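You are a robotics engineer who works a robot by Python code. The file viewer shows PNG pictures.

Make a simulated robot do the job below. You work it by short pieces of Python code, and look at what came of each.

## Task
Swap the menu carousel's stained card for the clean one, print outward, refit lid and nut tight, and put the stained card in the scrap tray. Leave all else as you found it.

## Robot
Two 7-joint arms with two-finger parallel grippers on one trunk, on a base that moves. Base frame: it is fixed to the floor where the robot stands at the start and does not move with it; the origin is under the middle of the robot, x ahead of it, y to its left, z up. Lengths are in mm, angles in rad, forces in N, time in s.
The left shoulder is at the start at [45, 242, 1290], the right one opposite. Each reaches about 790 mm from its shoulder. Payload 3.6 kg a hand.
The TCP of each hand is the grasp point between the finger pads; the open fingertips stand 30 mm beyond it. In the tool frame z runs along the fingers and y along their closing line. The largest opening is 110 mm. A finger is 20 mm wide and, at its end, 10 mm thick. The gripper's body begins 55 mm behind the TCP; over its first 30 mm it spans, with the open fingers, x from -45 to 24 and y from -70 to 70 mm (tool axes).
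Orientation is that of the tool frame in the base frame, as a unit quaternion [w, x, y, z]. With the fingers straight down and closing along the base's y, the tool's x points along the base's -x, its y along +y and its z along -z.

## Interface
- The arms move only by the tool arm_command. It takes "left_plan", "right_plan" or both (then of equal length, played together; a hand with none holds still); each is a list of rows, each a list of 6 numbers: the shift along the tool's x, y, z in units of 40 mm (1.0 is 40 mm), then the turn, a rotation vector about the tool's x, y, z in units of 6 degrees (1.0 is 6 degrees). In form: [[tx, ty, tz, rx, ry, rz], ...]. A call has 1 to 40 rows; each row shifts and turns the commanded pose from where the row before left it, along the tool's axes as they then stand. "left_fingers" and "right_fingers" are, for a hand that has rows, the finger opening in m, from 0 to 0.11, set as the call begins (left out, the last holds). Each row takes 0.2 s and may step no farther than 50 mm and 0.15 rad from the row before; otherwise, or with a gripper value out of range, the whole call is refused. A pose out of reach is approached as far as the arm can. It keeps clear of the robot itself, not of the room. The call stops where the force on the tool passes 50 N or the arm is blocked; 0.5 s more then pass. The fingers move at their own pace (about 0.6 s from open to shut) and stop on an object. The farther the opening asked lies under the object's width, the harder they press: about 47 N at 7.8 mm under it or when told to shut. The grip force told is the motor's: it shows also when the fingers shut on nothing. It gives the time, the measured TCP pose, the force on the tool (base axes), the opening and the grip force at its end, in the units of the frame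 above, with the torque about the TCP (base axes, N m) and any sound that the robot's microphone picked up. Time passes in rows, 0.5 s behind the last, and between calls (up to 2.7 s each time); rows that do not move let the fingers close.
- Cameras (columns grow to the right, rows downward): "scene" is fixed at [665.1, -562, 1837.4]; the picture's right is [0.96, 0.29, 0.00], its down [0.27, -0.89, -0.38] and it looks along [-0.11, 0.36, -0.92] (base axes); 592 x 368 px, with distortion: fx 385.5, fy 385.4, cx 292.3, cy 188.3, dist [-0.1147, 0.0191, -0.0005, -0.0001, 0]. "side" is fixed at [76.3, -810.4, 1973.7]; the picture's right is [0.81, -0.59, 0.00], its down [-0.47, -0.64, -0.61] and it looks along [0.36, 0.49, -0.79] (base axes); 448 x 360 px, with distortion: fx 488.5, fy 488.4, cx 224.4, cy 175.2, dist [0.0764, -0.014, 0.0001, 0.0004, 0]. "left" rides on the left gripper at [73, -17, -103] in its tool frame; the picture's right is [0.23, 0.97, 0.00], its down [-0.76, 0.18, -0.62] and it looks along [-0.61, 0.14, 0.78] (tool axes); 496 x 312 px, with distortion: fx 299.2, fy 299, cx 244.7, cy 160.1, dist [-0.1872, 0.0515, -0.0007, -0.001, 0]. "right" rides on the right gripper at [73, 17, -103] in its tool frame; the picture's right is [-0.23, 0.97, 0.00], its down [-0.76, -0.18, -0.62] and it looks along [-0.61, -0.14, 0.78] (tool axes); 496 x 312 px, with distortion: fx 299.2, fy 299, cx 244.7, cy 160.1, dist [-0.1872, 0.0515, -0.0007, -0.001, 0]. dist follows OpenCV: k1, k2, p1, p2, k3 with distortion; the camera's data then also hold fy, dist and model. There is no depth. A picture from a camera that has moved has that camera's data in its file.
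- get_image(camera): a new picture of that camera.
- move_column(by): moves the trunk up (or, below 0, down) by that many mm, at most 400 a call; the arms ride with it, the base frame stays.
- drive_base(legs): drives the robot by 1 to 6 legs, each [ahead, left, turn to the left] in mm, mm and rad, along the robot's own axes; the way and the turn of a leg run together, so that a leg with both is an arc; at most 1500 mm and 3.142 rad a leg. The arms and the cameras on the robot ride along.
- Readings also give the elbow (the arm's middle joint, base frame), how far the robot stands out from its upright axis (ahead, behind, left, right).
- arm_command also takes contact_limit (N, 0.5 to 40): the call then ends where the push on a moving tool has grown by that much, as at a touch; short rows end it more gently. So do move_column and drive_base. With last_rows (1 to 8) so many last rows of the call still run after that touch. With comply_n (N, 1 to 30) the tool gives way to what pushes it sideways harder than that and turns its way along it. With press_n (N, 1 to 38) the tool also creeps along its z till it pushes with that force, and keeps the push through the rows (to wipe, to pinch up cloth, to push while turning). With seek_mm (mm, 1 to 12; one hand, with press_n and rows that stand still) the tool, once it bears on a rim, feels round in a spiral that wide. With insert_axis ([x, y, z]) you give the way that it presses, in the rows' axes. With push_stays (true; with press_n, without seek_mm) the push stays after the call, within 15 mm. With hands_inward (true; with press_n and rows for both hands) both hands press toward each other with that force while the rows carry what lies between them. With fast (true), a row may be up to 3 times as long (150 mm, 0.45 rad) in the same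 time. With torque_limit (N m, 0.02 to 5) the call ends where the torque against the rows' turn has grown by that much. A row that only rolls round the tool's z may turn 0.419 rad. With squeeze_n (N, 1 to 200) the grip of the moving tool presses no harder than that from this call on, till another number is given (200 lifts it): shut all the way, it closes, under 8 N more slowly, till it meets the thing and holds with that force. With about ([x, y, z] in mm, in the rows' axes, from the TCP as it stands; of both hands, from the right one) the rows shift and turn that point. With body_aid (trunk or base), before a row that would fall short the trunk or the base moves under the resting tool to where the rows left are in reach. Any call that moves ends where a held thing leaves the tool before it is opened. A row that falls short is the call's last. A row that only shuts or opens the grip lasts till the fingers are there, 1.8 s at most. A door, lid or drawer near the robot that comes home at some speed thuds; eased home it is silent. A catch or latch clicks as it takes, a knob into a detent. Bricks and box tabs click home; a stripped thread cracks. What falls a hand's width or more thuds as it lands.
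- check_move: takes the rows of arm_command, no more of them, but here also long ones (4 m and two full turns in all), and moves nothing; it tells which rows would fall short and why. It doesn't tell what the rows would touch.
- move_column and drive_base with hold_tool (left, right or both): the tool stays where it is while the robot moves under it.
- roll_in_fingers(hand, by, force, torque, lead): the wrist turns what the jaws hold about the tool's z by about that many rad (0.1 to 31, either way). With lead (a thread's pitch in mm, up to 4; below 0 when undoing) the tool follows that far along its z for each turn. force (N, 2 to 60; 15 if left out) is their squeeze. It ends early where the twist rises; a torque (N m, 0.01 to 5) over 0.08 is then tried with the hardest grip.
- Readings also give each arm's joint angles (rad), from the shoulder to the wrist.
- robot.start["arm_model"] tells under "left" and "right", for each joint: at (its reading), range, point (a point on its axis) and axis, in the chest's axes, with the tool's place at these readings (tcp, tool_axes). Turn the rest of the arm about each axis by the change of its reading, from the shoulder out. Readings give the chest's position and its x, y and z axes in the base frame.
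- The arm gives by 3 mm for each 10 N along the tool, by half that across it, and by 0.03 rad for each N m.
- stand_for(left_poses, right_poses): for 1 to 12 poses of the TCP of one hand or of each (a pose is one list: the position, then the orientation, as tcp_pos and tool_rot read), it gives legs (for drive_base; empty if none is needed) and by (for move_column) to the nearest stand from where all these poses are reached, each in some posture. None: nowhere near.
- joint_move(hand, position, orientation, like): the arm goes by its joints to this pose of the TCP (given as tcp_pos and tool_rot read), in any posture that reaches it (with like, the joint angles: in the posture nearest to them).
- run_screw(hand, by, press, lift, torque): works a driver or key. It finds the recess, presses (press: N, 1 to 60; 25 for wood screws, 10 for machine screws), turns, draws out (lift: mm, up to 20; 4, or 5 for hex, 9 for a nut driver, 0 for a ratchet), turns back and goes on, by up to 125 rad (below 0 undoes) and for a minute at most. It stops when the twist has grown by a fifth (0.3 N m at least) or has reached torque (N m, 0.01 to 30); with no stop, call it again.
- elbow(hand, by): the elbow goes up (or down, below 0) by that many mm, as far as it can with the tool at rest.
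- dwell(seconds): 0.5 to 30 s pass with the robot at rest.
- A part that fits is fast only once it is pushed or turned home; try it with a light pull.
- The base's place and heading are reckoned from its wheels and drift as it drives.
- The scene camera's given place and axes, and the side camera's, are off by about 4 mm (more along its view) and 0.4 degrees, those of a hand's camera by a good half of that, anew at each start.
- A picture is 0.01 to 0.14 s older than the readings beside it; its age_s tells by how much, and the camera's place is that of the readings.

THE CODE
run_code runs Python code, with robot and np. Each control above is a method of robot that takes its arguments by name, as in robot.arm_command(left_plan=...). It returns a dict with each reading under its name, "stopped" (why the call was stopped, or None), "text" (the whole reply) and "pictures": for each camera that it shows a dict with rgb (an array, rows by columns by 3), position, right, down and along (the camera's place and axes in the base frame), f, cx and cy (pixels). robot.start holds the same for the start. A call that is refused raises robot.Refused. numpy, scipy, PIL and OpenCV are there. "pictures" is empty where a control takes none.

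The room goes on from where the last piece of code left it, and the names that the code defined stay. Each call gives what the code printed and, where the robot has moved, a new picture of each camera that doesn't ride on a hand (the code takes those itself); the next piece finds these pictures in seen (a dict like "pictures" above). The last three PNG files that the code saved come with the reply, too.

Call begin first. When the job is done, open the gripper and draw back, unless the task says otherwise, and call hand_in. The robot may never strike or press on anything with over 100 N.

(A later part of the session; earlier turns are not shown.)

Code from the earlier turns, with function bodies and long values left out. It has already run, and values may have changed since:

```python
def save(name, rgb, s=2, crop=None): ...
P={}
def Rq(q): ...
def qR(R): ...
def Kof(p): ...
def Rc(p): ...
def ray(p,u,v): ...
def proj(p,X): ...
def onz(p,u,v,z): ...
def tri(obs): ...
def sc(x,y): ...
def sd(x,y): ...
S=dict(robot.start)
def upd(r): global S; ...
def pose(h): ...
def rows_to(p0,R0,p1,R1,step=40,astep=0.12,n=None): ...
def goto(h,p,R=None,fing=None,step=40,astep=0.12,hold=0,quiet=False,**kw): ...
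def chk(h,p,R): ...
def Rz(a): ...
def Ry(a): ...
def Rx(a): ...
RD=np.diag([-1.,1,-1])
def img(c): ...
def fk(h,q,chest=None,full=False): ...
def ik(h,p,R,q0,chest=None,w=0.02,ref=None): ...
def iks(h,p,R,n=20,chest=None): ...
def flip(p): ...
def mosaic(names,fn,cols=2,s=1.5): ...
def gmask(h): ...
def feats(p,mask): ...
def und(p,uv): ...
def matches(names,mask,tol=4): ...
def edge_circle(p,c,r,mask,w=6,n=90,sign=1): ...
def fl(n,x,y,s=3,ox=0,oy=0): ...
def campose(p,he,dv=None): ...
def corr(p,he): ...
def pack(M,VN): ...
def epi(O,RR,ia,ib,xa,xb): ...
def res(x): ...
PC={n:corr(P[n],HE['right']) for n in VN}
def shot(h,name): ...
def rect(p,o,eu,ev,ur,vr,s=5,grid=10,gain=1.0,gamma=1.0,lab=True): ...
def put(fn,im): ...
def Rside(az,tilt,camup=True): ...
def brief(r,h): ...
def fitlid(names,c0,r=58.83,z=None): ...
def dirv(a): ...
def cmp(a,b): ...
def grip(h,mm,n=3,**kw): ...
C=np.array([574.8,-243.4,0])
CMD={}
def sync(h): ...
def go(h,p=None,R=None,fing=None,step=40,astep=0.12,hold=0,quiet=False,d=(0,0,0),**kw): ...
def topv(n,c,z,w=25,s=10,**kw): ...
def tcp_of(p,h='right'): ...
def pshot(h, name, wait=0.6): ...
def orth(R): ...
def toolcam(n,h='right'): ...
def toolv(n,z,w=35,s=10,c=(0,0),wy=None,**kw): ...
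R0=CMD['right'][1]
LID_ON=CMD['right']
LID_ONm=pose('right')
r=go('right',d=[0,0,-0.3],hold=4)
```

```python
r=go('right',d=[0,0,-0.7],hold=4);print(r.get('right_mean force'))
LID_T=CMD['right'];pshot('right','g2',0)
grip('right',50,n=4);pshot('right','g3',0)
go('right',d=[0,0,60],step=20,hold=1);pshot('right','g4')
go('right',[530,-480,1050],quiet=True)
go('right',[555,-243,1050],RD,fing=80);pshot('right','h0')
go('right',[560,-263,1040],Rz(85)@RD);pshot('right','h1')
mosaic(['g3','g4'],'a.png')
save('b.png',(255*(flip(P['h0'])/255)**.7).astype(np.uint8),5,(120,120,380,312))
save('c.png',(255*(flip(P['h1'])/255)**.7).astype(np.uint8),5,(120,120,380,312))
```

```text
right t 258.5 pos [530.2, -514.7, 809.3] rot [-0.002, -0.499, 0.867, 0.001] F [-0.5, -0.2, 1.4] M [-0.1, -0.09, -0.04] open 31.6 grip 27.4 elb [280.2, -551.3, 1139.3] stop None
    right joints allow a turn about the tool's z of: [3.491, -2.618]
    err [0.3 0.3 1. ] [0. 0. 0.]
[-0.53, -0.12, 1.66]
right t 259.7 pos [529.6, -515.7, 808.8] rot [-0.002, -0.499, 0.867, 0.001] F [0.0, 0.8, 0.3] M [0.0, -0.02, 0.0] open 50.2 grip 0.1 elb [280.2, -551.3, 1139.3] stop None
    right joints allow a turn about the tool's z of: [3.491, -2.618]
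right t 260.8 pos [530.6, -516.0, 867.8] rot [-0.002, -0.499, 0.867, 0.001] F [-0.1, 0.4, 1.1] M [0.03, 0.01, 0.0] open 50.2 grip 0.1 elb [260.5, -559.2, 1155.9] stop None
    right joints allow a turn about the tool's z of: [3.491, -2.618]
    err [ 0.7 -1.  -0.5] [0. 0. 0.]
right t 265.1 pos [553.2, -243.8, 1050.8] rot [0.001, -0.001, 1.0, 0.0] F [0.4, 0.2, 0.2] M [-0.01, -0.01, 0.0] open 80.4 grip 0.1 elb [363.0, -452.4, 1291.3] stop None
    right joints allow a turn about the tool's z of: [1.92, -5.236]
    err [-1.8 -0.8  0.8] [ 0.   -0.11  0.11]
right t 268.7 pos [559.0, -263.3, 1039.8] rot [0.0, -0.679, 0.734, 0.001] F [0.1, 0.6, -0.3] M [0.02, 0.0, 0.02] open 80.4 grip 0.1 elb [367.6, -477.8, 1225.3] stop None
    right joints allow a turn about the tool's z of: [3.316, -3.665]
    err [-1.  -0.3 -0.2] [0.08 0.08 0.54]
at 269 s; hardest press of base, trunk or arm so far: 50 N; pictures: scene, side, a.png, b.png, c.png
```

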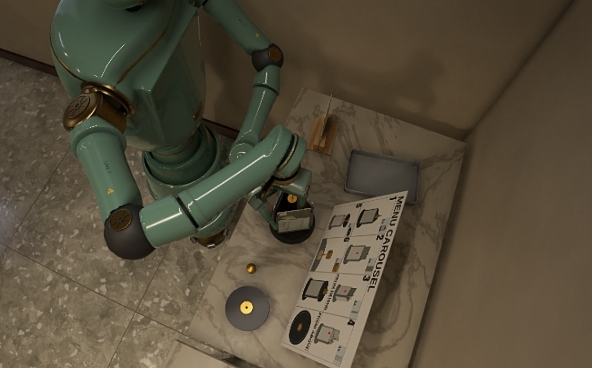

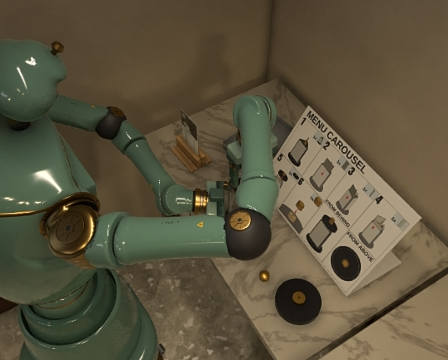

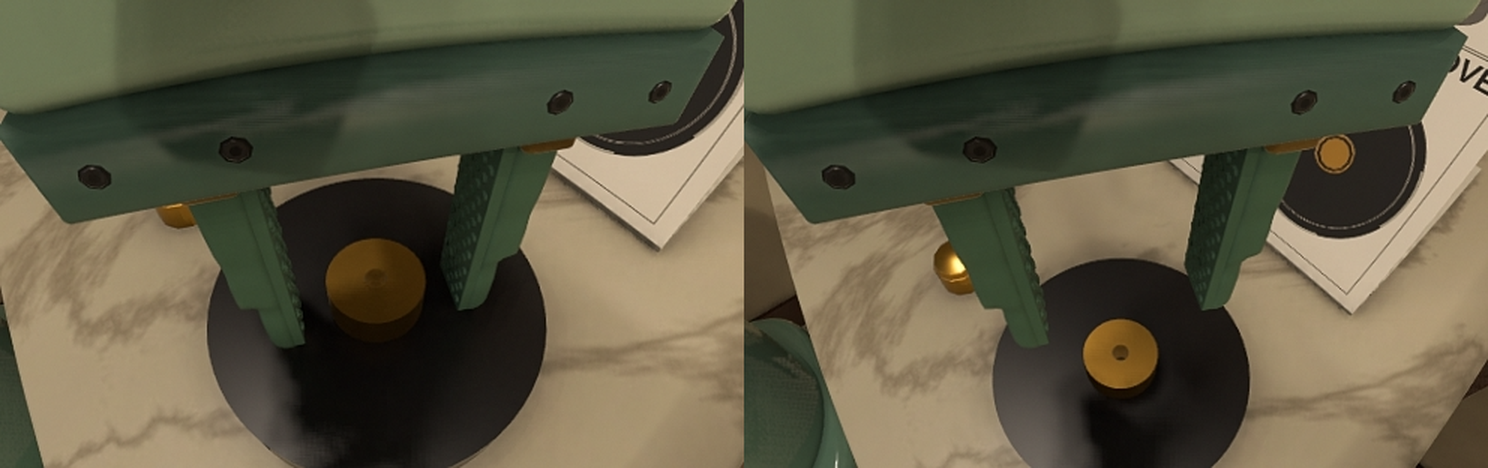

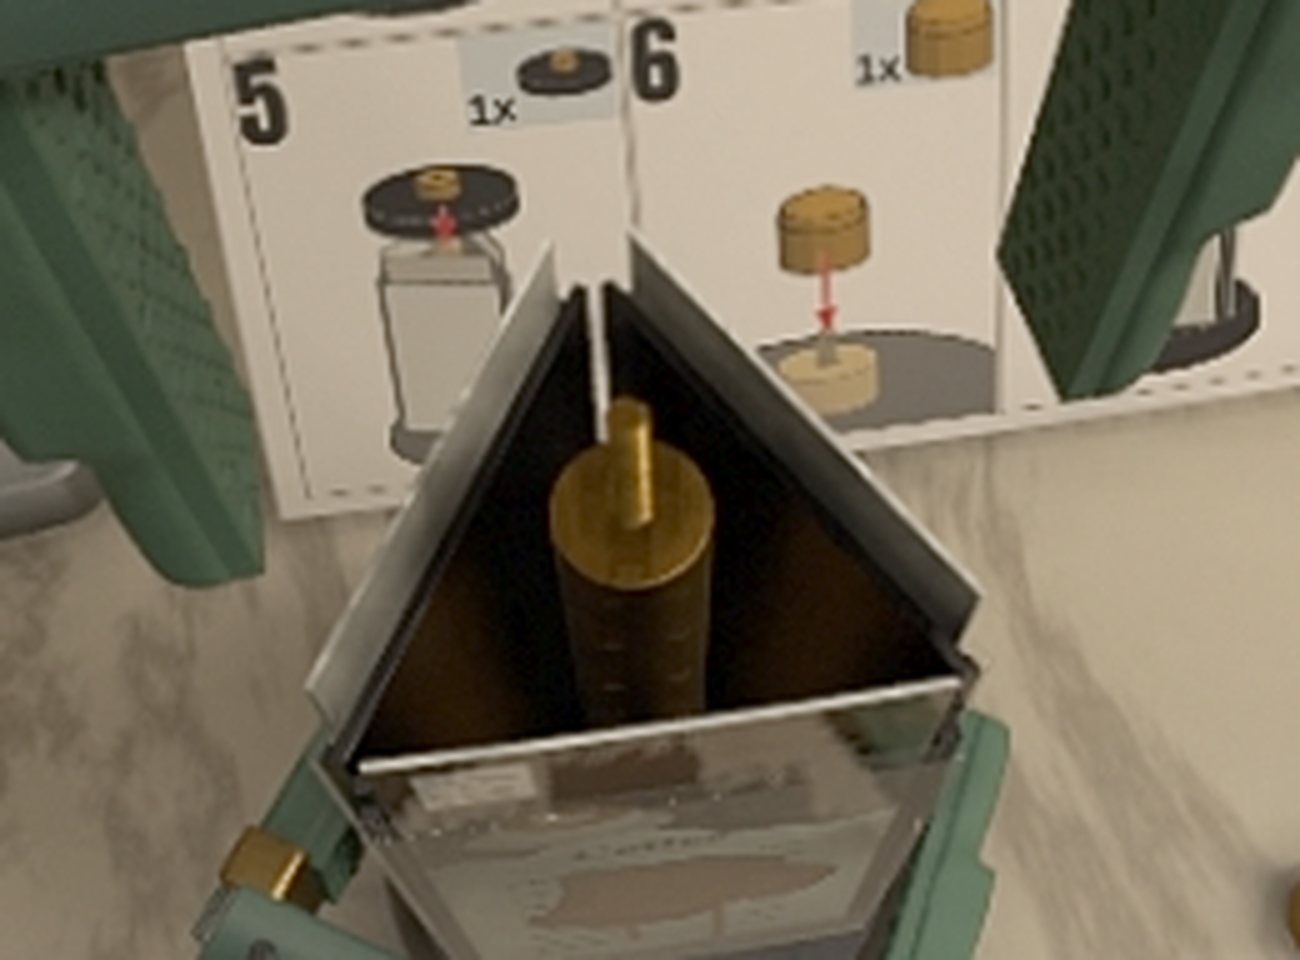

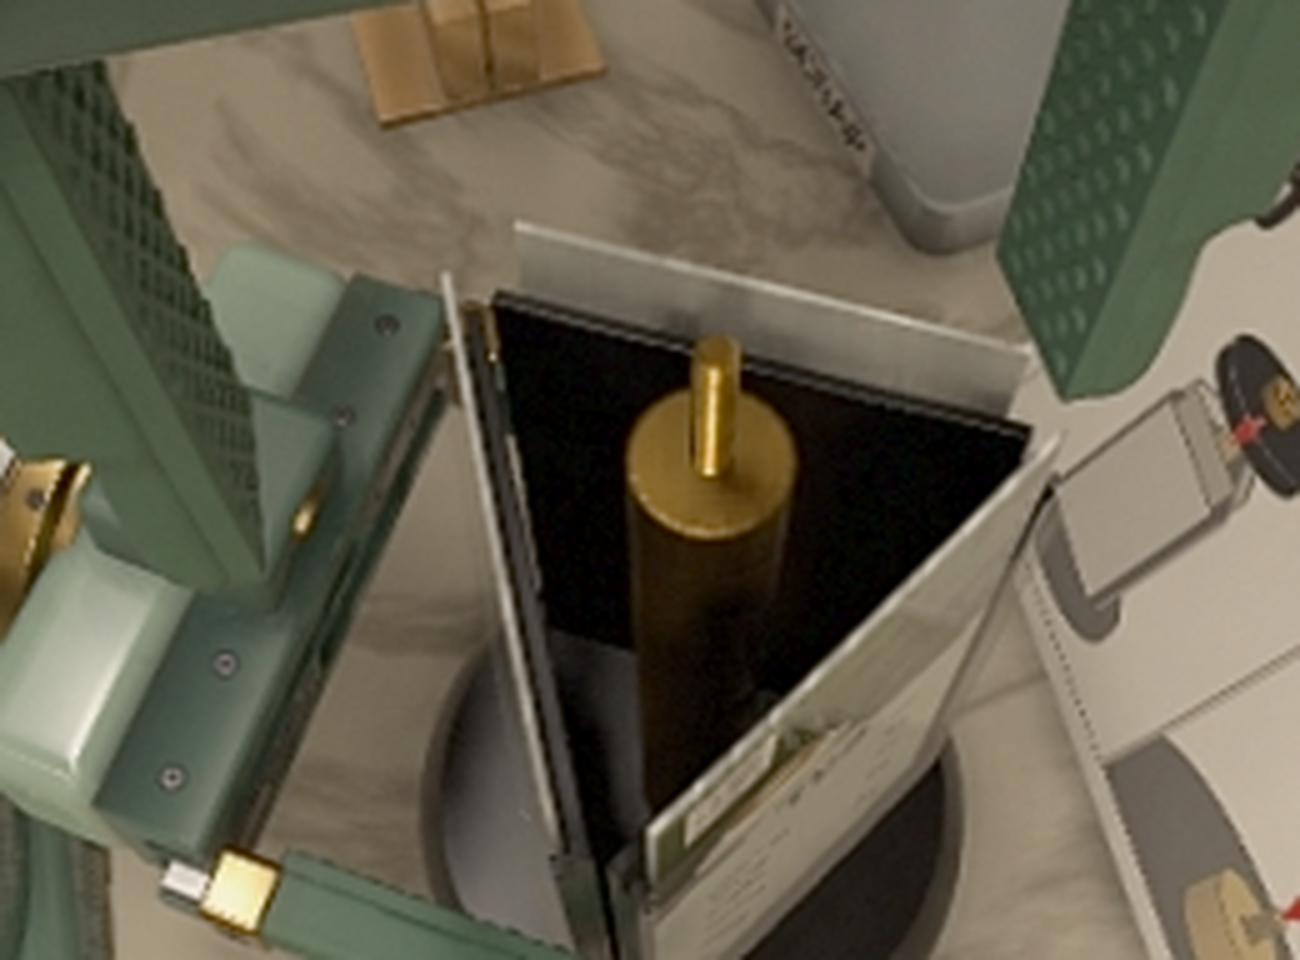

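```python
def fc(n,x,y,s=5,ox=120,oy=120): return (PC[n],495-((x+.5)/s-.5+ox),311-((y+.5)/s-.5+oy))
a=tri([fc('h0',360,768),fc('h1',447,275)]);b=tri([fc('h0',960,682),fc('h1',553,850)])
print(a,b,np.degrees(np.arctan2(*(a[0]-b[0])[[1,0]])),np.linalg.norm(a[0]-b[0]))
print('collar',tri([fc('h0',632,513),fc('h1',711,460)]),'stud',tri([fc('h0',628,412),fc('h1',716,352)]))
print('back wall top',tri([fc('h0',583,288),fc('h1',1030,430)]))
put('a.png',np.hstack([topv(n,C,952,w=60,s=6,gamma=.6) for n in ['h0','h1']]))
```

```text
(array([ 545.92, -199.57,  950.31]), [0.1, 0.1]) (array([ 539.82, -285.76,  942.54]), [2.1, 2.1]) 85.94905058766757 86.75358923939577
collar (array([ 574.36, -243.69,  952.48]), [0.1, 0.1]) stud (array([ 574.3 , -243.81,  982.79]), [0.3, 0.3])
back wall top (array([ 627.84, -246.  ,  933.18]), [0.2, 0.2])
at 269 s; hardest press of base, trunk or arm so far: 50 N; pictures: a.png
```

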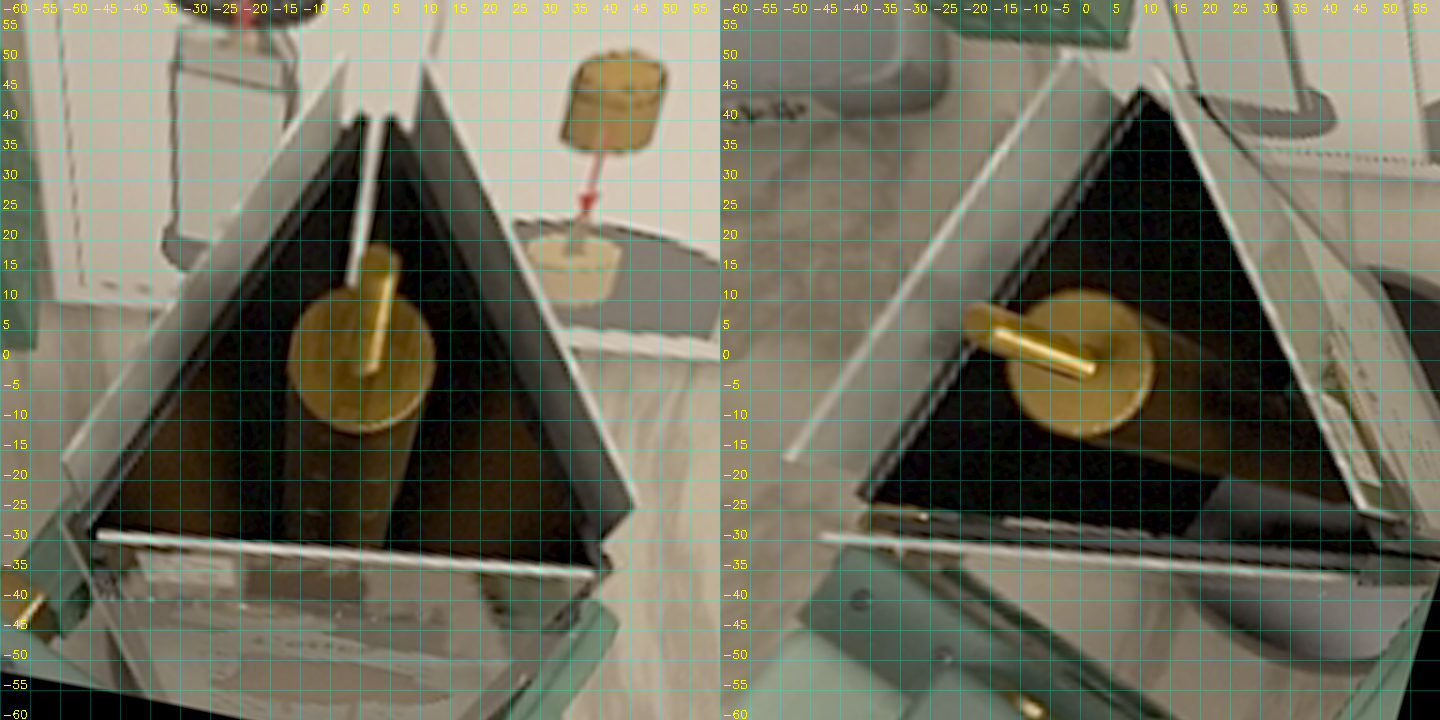

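```python
RC=Rz(85.8)@RD
K=np.array([542.8,-241.1,0])
go('right',K+[0,0,1025],RC,fing=9)
go('right',K+[0,0,990],RC,step=10,contact_limit=3);pshot('right','k0')
chk('right',K+[0,0,1180],RC)
put('a.png',toolv('k0',39.5,w=55,wy=35,s=10,gamma=.7))
```

```text
right t 270.4 pos [542.6, -240.9, 1026.4] rot [0.001, -0.682, 0.731, 0.0] F [0.0, 0.3, -0.6] M [0.01, -0.03, -0.01] open 50.0 grip 0.1 elb [371.1, -474.7, 1224.0] stop None
    right joints allow a turn about the tool's z of: [3.316, -3.84]
    err [-0.2  0.2  1.4] [ 0.08 -0.08  0.23]
right t 272.2 pos [542.2, -240.0, 991.1] rot [0.002, -0.683, 0.731, 0.0] F [0.1, 0.4, 0.3] M [0.02, -0.02, -0.01] open 8.4 grip 0.0 elb [375.2, -478.1, 1204.8] stop None
    right joints allow a turn about the tool's z of: [3.316, -3.665]
    err [-0.6  1.1  1.1] [ 0.16 -0.17  0.31]
every row is in reach
at 273 s; hardest press of base, trunk or arm so far: 50 N; pictures: scene, side, a.png
```

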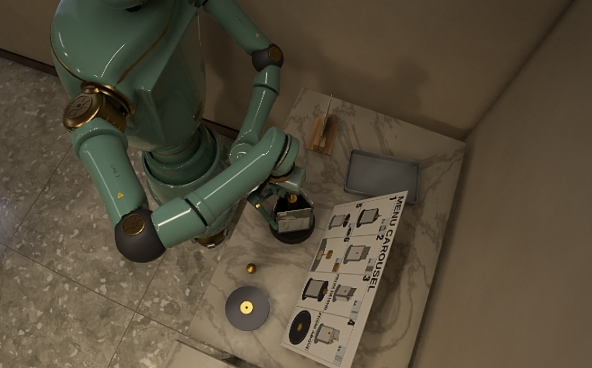

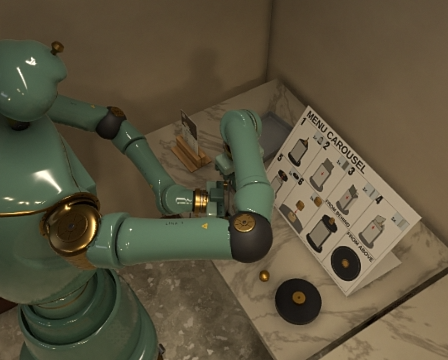

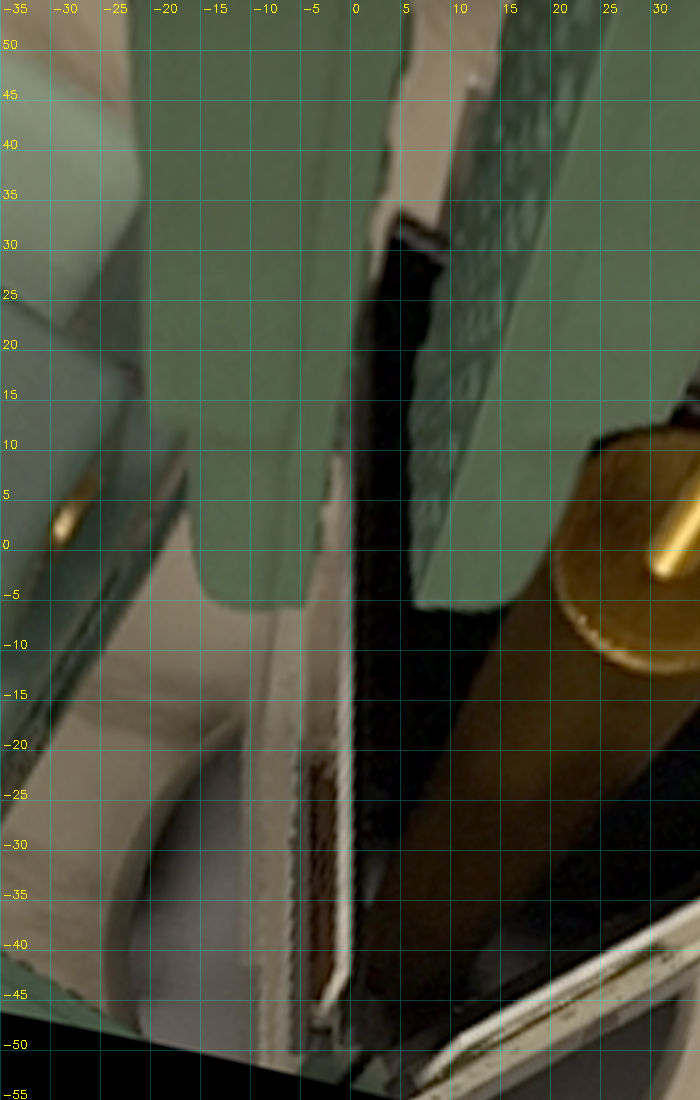

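```python
R0=CMD['right'][1]
r=go('right',d=R0@[0,0.3,23],step=3,contact_limit=2.5);pshot('right','k1')
if not r['stopped']:
    r=grip('right',0,n=6,squeeze_n=25);print(r.get('right_mean force'));pshot('right','k2')
CARD_IN=CMD['right'];print(CARD_IN[0])
put('a.png',np.hstack([toolv(n,16.5,w=60,wy=30,s=9,gamma=.7) for n in ['k1','k2']]))
```

```text
right t 274.8 pos [542.1, -241.2, 965.8] rot [0.003, -0.683, 0.731, 0.0] F [0.5, -0.3, -0.8] M [0.0, 0.01, 0.0] open 8.4 grip 0.0 elb [376.1, -478.4, 1188.4] stop None
    right joints allow a turn about the tool's z of: [3.316, -3.665]
    err [-0.4  -0.12 -1.2 ] [ 0.23 -0.25  0.31]
right t 277.2 pos [541.9, -241.0, 967.9] rot [0.002, -0.682, 0.731, 0.001] F [-0.3, 0.4, 1.8] M [0.0, 0.05, -0.01] open 0.0 grip 46.4 elb [374.5, -478.7, 1191.6] stop None
    right joints allow a turn about the tool's z of: [3.316, -3.665]
[-0.55, 0.06, 1.15]
[ 542.5  -241.08  967.  ]
at 278 s; hardest press of base, trunk or arm so far: 50 N; pictures: scene, side, a.png
```

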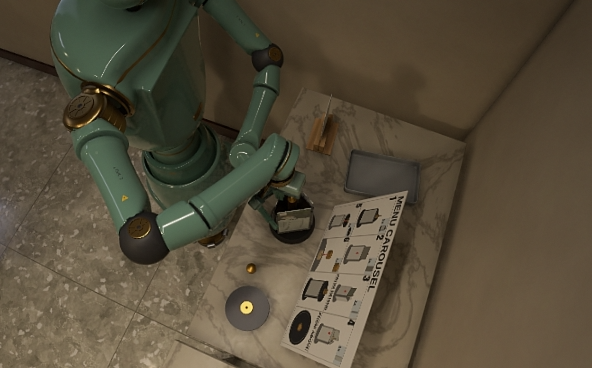

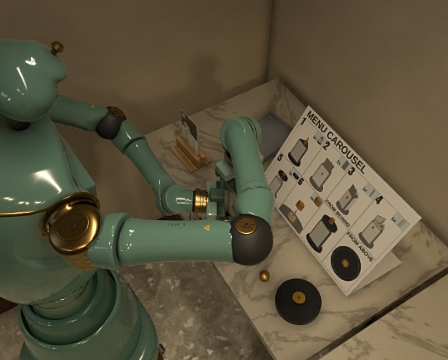

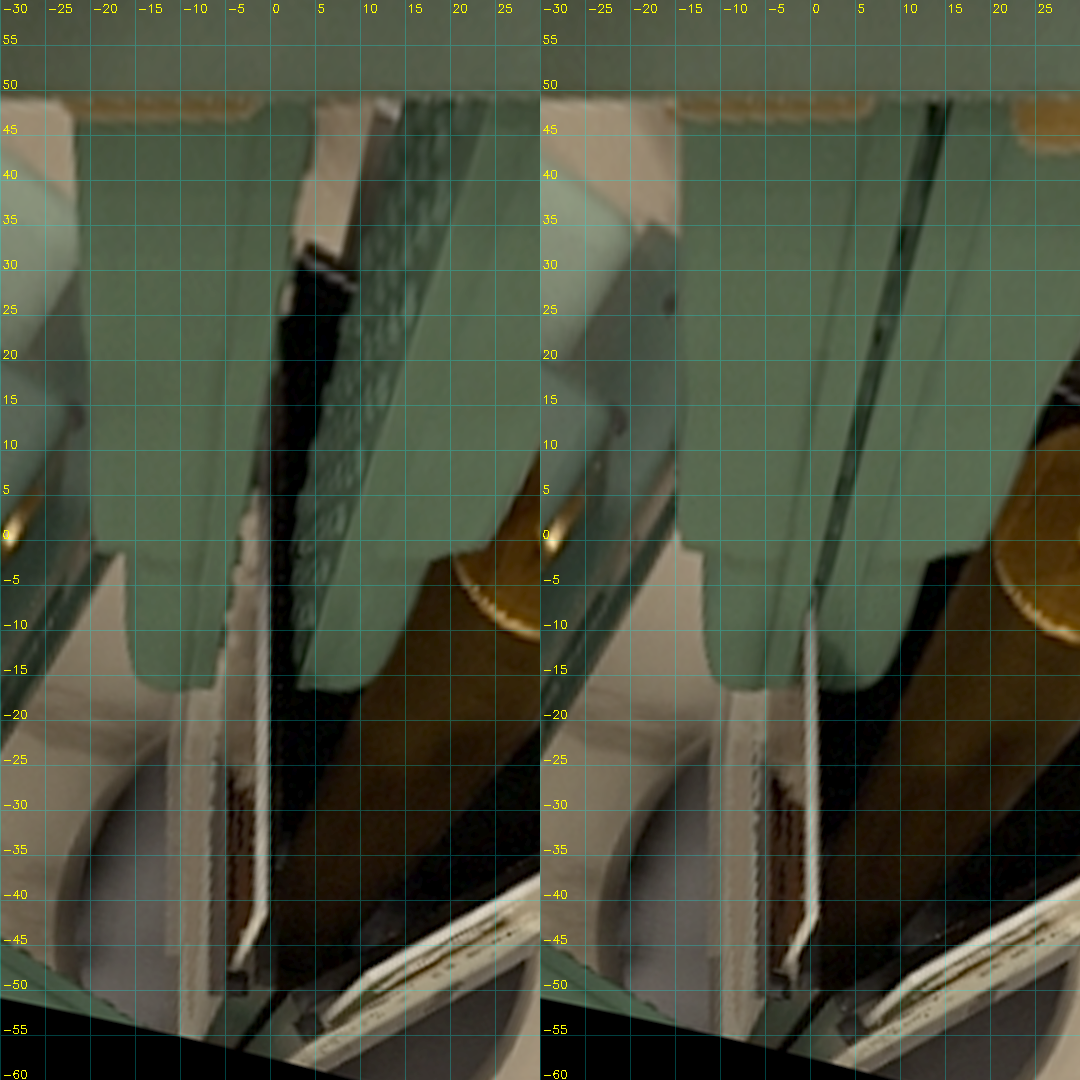

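```python
names=[]
for dz in [10,50,100,135,150,160,180]:
    r=go('right',CARD_IN[0]+[0,0,dz],step=5,contact_limit=5,hold=3,quiet=True)
    print(dz,S['right_tcp_pos'],r.get('right_mean force'),S['right_moment'],S['right_grip_force'],S['right_elbow'],r['stopped'])
    pshot('right','u%d'%dz,0);names.append('u%d'%dz)
    if r['stopped']: break
ims=[flip(P[n])[150:312,170:330] for n in names[1:]]
while len(ims)<6: ims.append(ims[0]*0)
save('a.png',(255*(np.vstack([np.hstack(ims[:3]),np.hstack(ims[3:6])])/255)**.7).astype(np.uint8),3.2)
```

```text
10 [540.8, -240.1, 976.8] [0.21, -0.14, 0.1] [0.0, 0.0, -0.03] 46.3 [374.3, -476.0, 1196.3] None
50 [541.4, -241.4, 1015.7] [-0.6, 0.09, -0.36] [0.06, 0.05, 0.0] 46.1 [372.3, -477.7, 1218.3] None
100 [541.3, -240.9, 1066.4] [-0.16, 0.03, -0.03] [0.03, -0.01, -0.01] 46.5 [366.5, -472.3, 1244.8] None
135 [540.0, -241.0, 1100.8] [0.1, -0.1, -0.03] [0.01, -0.02, -0.02] 46.5 [364.1, -470.3, 1264.1] None
150 [540.6, -240.8, 1117.6] [0.33, -0.05, -0.37] [0.0, -0.01, 0.02] 46.5 [363.7, -466.3, 1273.1] None
160 [541.0, -241.5, 1125.4] [-0.08, 0.02, -0.31] [0.02, 0.03, 0.02] 46.3 [359.4, -465.8, 1276.9] None
180 [541.4, -241.0, 1146.6] [0.0, 0.22, 0.14] [0.01, 0.01, 0.0] 46.1 [358.1, -458.9, 1287.8] None
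at 291 s; hardest press of base, trunk or arm so far: 50 N; pictures: scene, side, a.png
```

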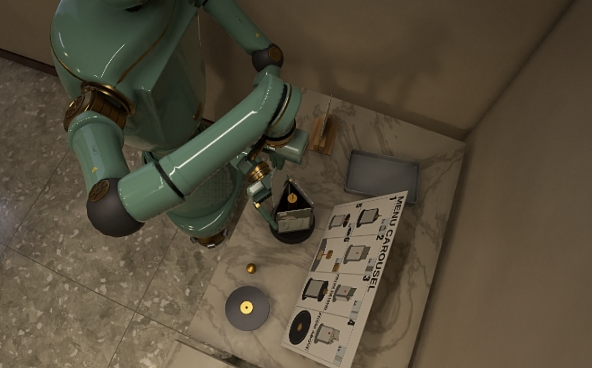

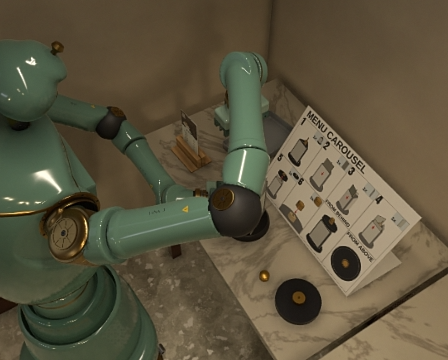

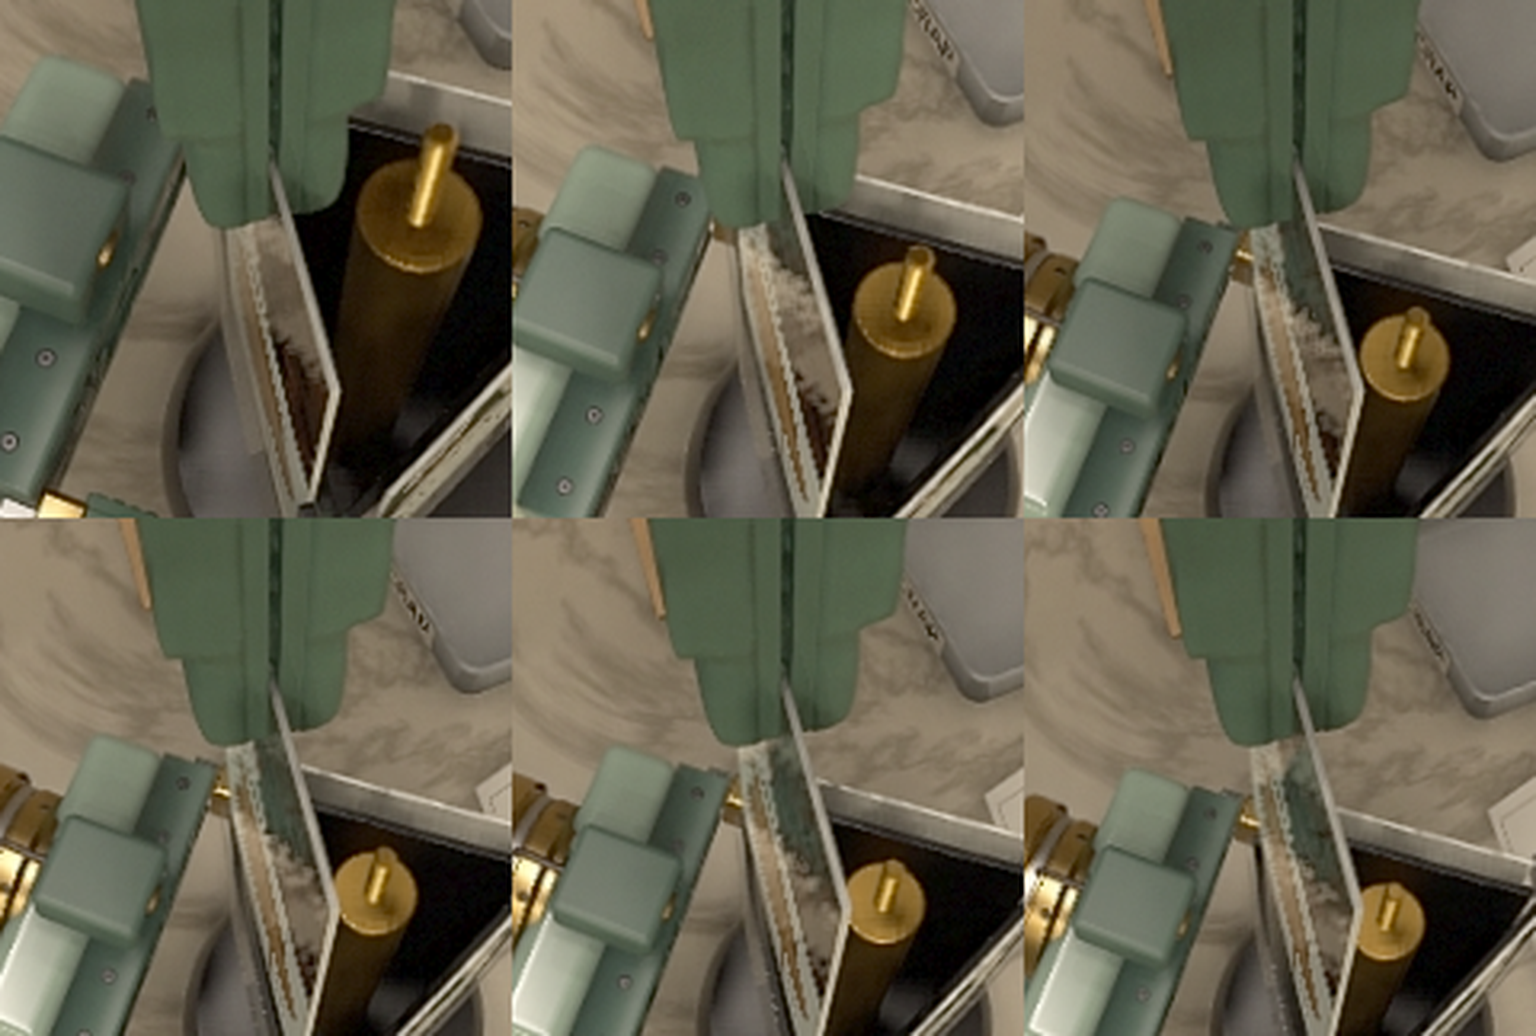

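```python
go('right',d=[0,0,28],step=10,hold=1);pshot('right','u208')
put('a.png',np.hstack([rect(P['scene'],[0,0,786],[0,-1,0],[1,0,0],(-120,220),(520,940),2.2,grid=20,gamma=.7),rect(P['side'],[0,0,786],[0,-1,0],[1,0,0],(-120,220),(520,940),2.2,grid=20,gamma=.7)]))
def fL(n,x,y,s=3): return (PC[n] if n in PC else P[n],495-((x+.5)/s-.5),311-((y+.5)/s-.5))
print('clean card',tri([(P['left'],421/2,372/2),fL('l1',697,353)]),tri([(P['left'],619/2,401/2),fL('l1',420,313)]))
q0=np.array(S['right_joint angles']);print(q0)
for p,R in [([581,52,952],Rz(90)@RD),([581,52,1030],Rz(90)@RD),([570,-60,1150],Rz(90)@RD),([772,-38,926],Rz(5)@Ry(-30)@Rz(90)@RD),([707,-45,841],Rz(5)@Ry(-30)@Rz(90)@RD),([700,-45,1050],Rz(5)@Ry(-30)@Rz(90)@RD)]:
    q,e,m=ik('right',np.array(p,float),R,q0,w=0.2);print(p,q,'%.2f %.2f'%(e,m),fk('right',q,None,True)[2][3])
save('b.png',flip(P['u208']),3)
```

```text
right t 291.6 pos [541.4, -241.0, 1174.1] rot [0.003, -0.683, 0.731, 0.001] F [0.3, 0.2, -0.7] M [0.0, 0.0, 0.04] open 0.0 grip 46.6 elb [352.2, -452.9, 1302.8] stop None
    right joints allow a turn about the tool's z of: [3.142, -3.316]
    err [-1.1   0.08 -0.9 ] [ 0.32 -0.17  0.31]
clean card (array([593.33,  17.76, 927.09]), [0.0, 0.0]) (array([586.17,  98.75, 933.4 ]), [0.5, 0.5])
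[ 2.38  0.7  -1.78  1.65  2.81 -2.15  0.18]
[581, 52, 952] [ 1.52 -0.16 -1.24  1.06  1.97 -2.2   0.35] 0.02 0.24 [ 438.82 -196.14 1096.53]
[581, 52, 1030] [ 1.72 -0.16 -1.29  1.04  2.22 -2.27  0.42] 0.02 0.24 [ 444.68 -195.87 1157.92]
[570, -60, 1150] [ 2.07  0.19 -1.44  1.3   2.68 -2.31  0.44] 0.02 0.18 [ 435.29 -303.18 1258.97]
[772, -38, 926] [ 1.35 -0.2  -0.68  0.67  0.76 -1.54 -0.61] 0.03 0.20 [ 428.45 -191.79 1061.6 ]
[707, -45, 841] [ 1.11  0.01 -0.96  1.11  0.85 -1.58 -0.35] 0.01 0.41 [ 402.32 -251.46  984.87]
[700, -45, 1050] [ 1.54  0.08 -1.04  1.28  1.46 -2.05 -0.02] 0.01 0.48 [ 450.35 -273.06 1107.41]
at 292 s; hardest press of base, trunk or arm so far: 50 N; pictures: scene, side, a.png, b.png
```

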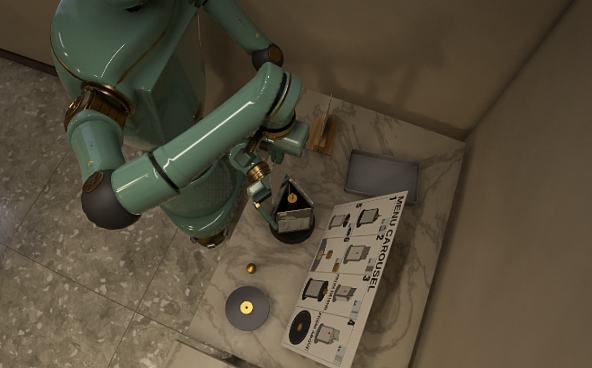

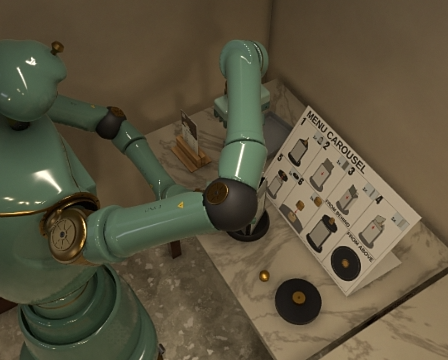

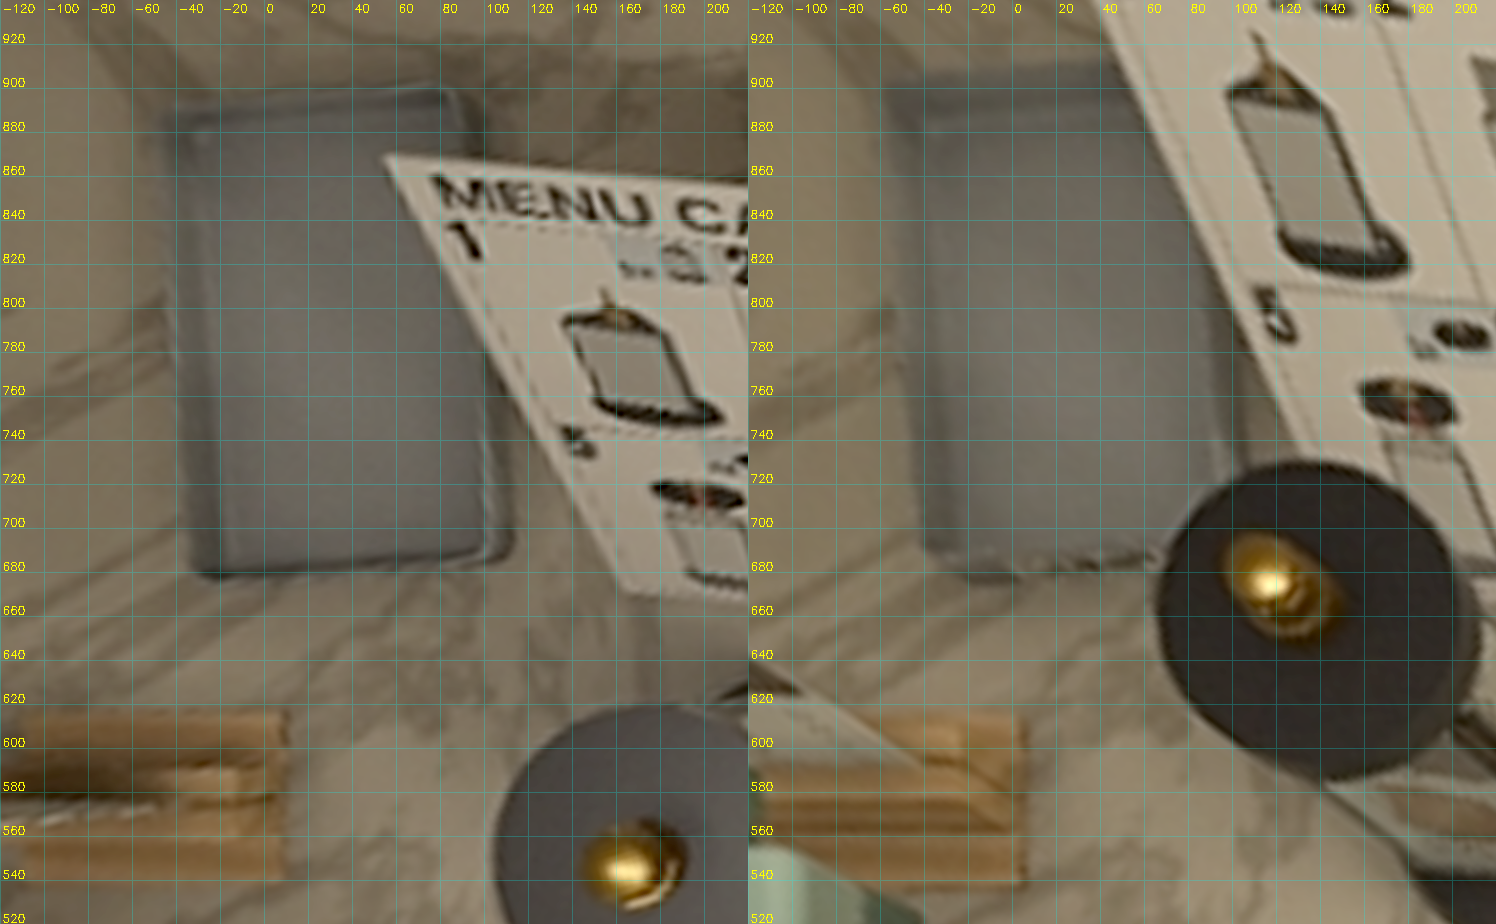

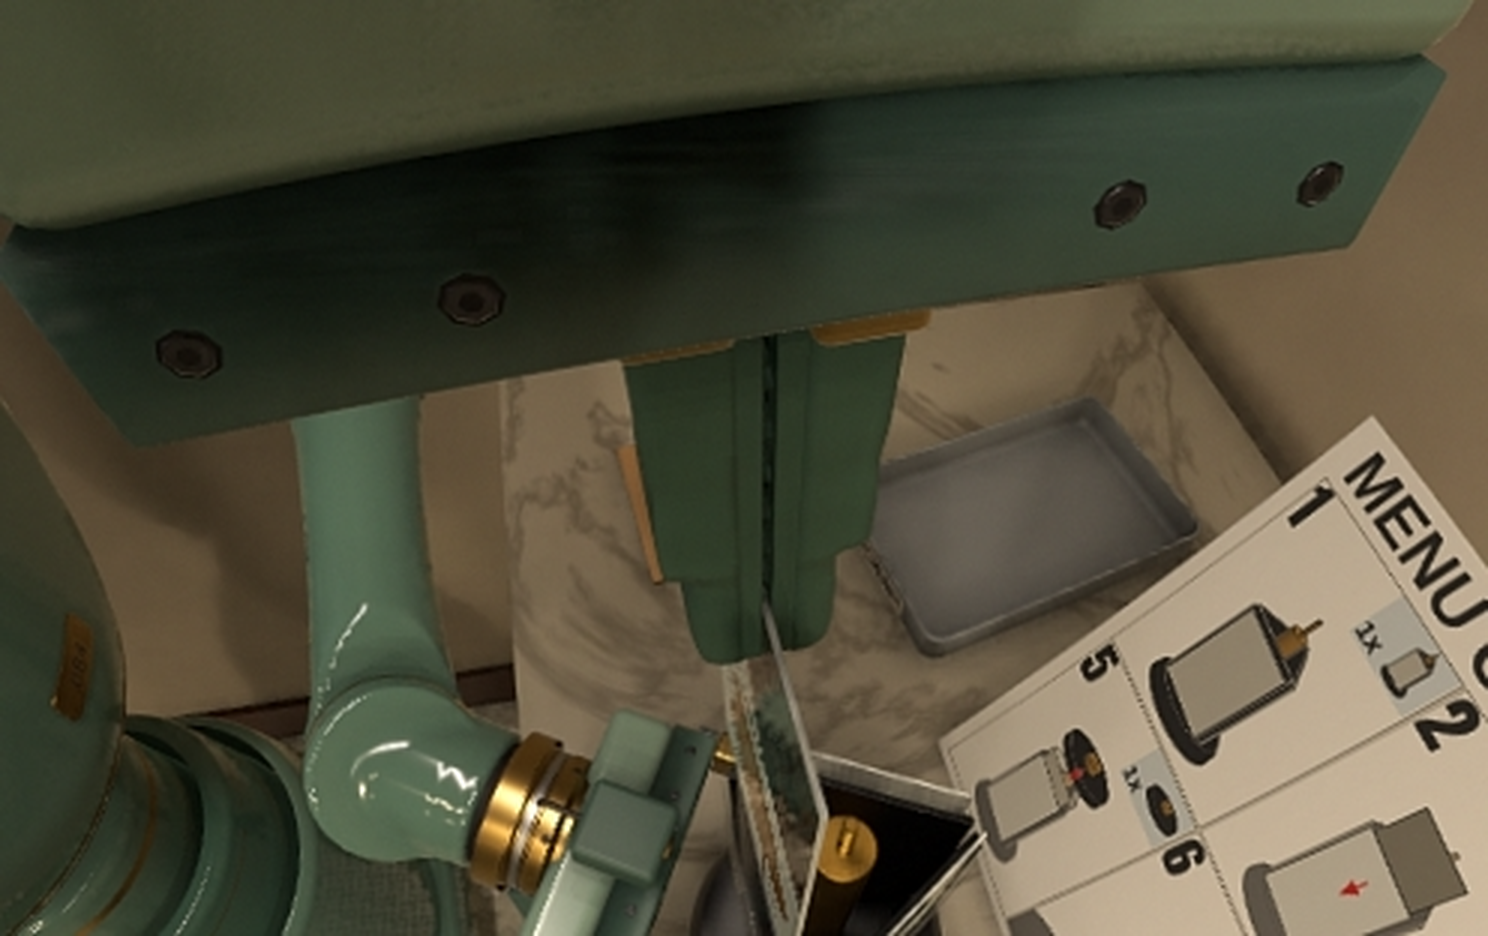

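```python
def segd(a,b,x):
    t=np.clip((x-a)@(b-a)/((b-a)@(b-a)),0,1);return np.linalg.norm(a+t*(b-a)-x)
OBS={'stud':[574,-244,983],'c1':[546,-199,950],'c2':[559,-192,950],'c3':[626,-240,950],'c4':[540,-283,950],'clean1':[588,14,935],'clean2':[584,98,935],'sheetTL':[820,-176,1041],'sheetM':[745,-170,903]}
def clear(h='right',q=None):
    q=S[h+'_joint angles'] if q is None else q
    p,R,pts=fk(h,q,None,True);ch=[pts[1],pts[3],pts[4],pts[5],pts[6],p-60*R[:,2]]
    return {k:int(min(segd(ch[i],ch[i+1],np.array(v,float)) for i in range(len(ch)-1))) for k,v in OBS.items()}
r=go('right',[620,-80,1165],Rz(5)@Ry(-8)@Rz(90)@RD,step=25);pshot('right','t0');print(S['right_joint angles'],clear())
put('a.png',np.hstack([rect(PC[n],[0,0,786],[0,-1,0],[1,0,0],(-120,220),(520,940),2.2,grid=20,gamma=.7) for n in ['u208','t0']]))
```

```text
right t 294.5 pos [619.2, -79.5, 1164.8] rot [-0.052, 0.738, -0.671, 0.048] F [0.3, 0.1, -0.6] M [-0.01, 0.0, -0.01] open 0.0 grip 45.9 elb [420.0, -310.6, 1291.5] stop None
    right joints allow a turn about the tool's z of: [3.316, -3.491]
    err [-0.8  0.5 -0.2] [-0.05 -0.12  0.44]
[2.204, 0.206, -1.653, 1.211, 2.553, -2.032, 0.019] {'stud': 293, 'c1': 305, 'c2': 300, 'c3': 317, 'c4': 347, 'clean1': 304, 'clean2': 340, 'sheetTL': 294, 'sheetM': 359}
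at 295 s; hardest press of base, trunk or arm so far: 50 N; pictures: scene, side, a.png
```

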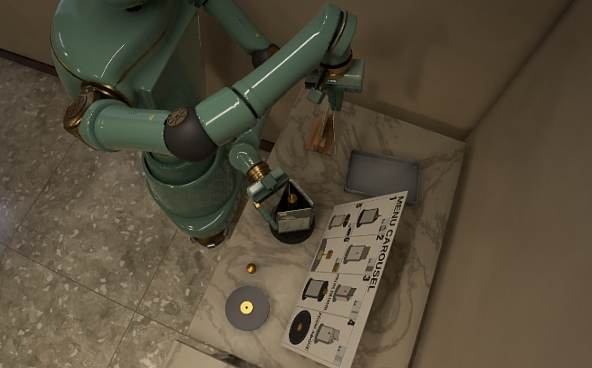

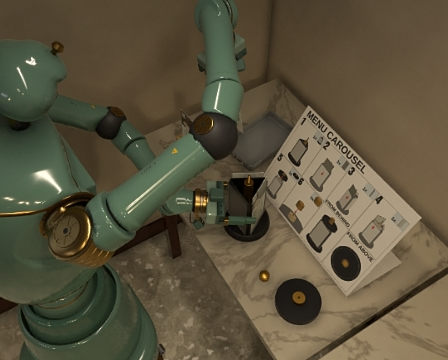

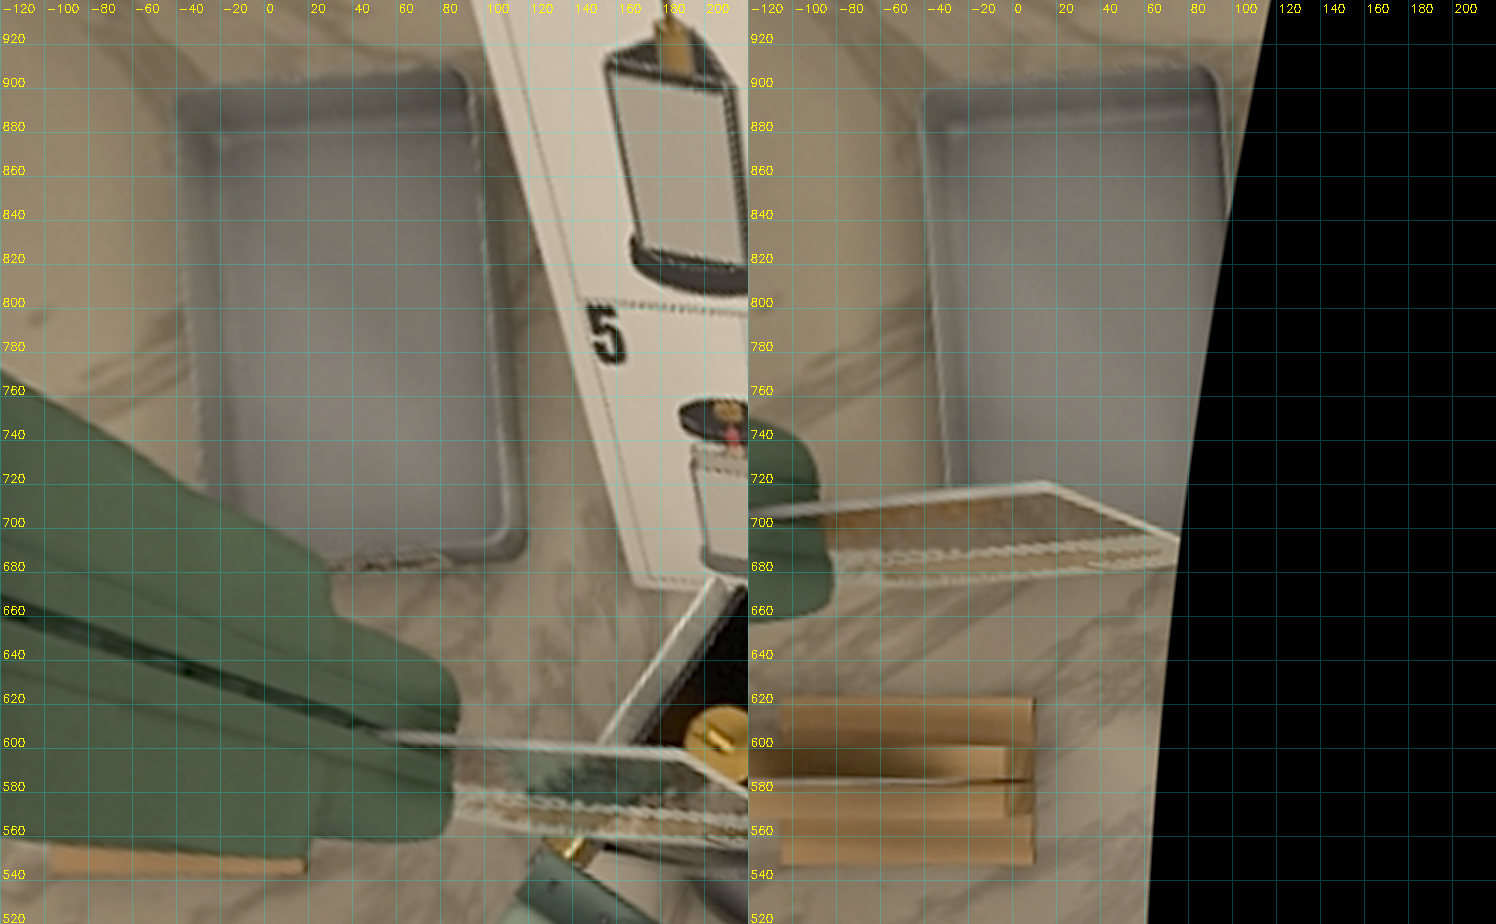

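```python
ty=4.7;ex=dirv(ty);TC=np.array([796,-35,0.])
def Rt(phi): return Rz(ty)@Ry(-phi)@Rz(90)@RD
B=TC+92*ex+[0,0,763]
R=Rt(35);pB=B-188.5*R[:,2];print(B,pB)
chk('right',pB+[-50,-4,120],R)
r=go('right',pB+[-50,-4,120],R,step=20,astep=.08);print(S['right_joint angles'],clear())
if not r['stopped'] and min(clear().values())>90:
    r=go('right',pB+[0,0,40],R,step=15);print(S['right_joint angles'],clear())
pshot('right','t1');save('a.png',flip(P['t1']),3)
```

```text
[887.69 -27.46 763.  ] [779.94 -36.32 917.41]
every row is in reach
right t 297.3 pos [726.4, -37.3, 1038.8] rot [-0.222, 0.704, -0.644, 0.202] F [0.4, 0.0, -0.7] M [-0.01, 0.02, -0.01] open 0.0 grip 46.7 elb [453.2, -284.3, 1203.5] stop None
    right joints allow a turn about the tool's z of: [3.142, -2.793]
    err [-3.54  3.02  1.39] [0.08 0.08 0.42]
[1.895, 0.131, -1.698, 1.199, 1.628, -1.421, -0.089] {'stud': 227, 'c1': 251, 'c2': 244, 'c3': 251, 'c4': 259, 'clean1': 192, 'clean2': 232, 'sheetTL': 192, 'sheetM': 231}
right t 299.1 pos [778.6, -34.7, 958.6] rot [-0.222, 0.704, -0.644, 0.201] F [0.0, 0.5, 0.2] M [-0.01, 0.03, 0.0] open 0.0 grip 46.6 elb [450.4, -231.1, 1143.7] stop None
    right joints allow a turn about the tool's z of: [3.316, -2.618]
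    err [-1.34  1.62  1.19] [0.15 0.16 0.45]
[1.705, -0.038, -1.688, 0.777, 1.499, -1.206, -0.363] {'stud': 167, 'c1': 184, 'c2': 183, 'c3': 209, 'c4': 207, 'clean1': 175, 'clean2': 218, 'sheetTL': 163, 'sheetM': 170}
at 300 s; hardest press of base, trunk or arm so far: 50 N; pictures: scene, side, a.png
```

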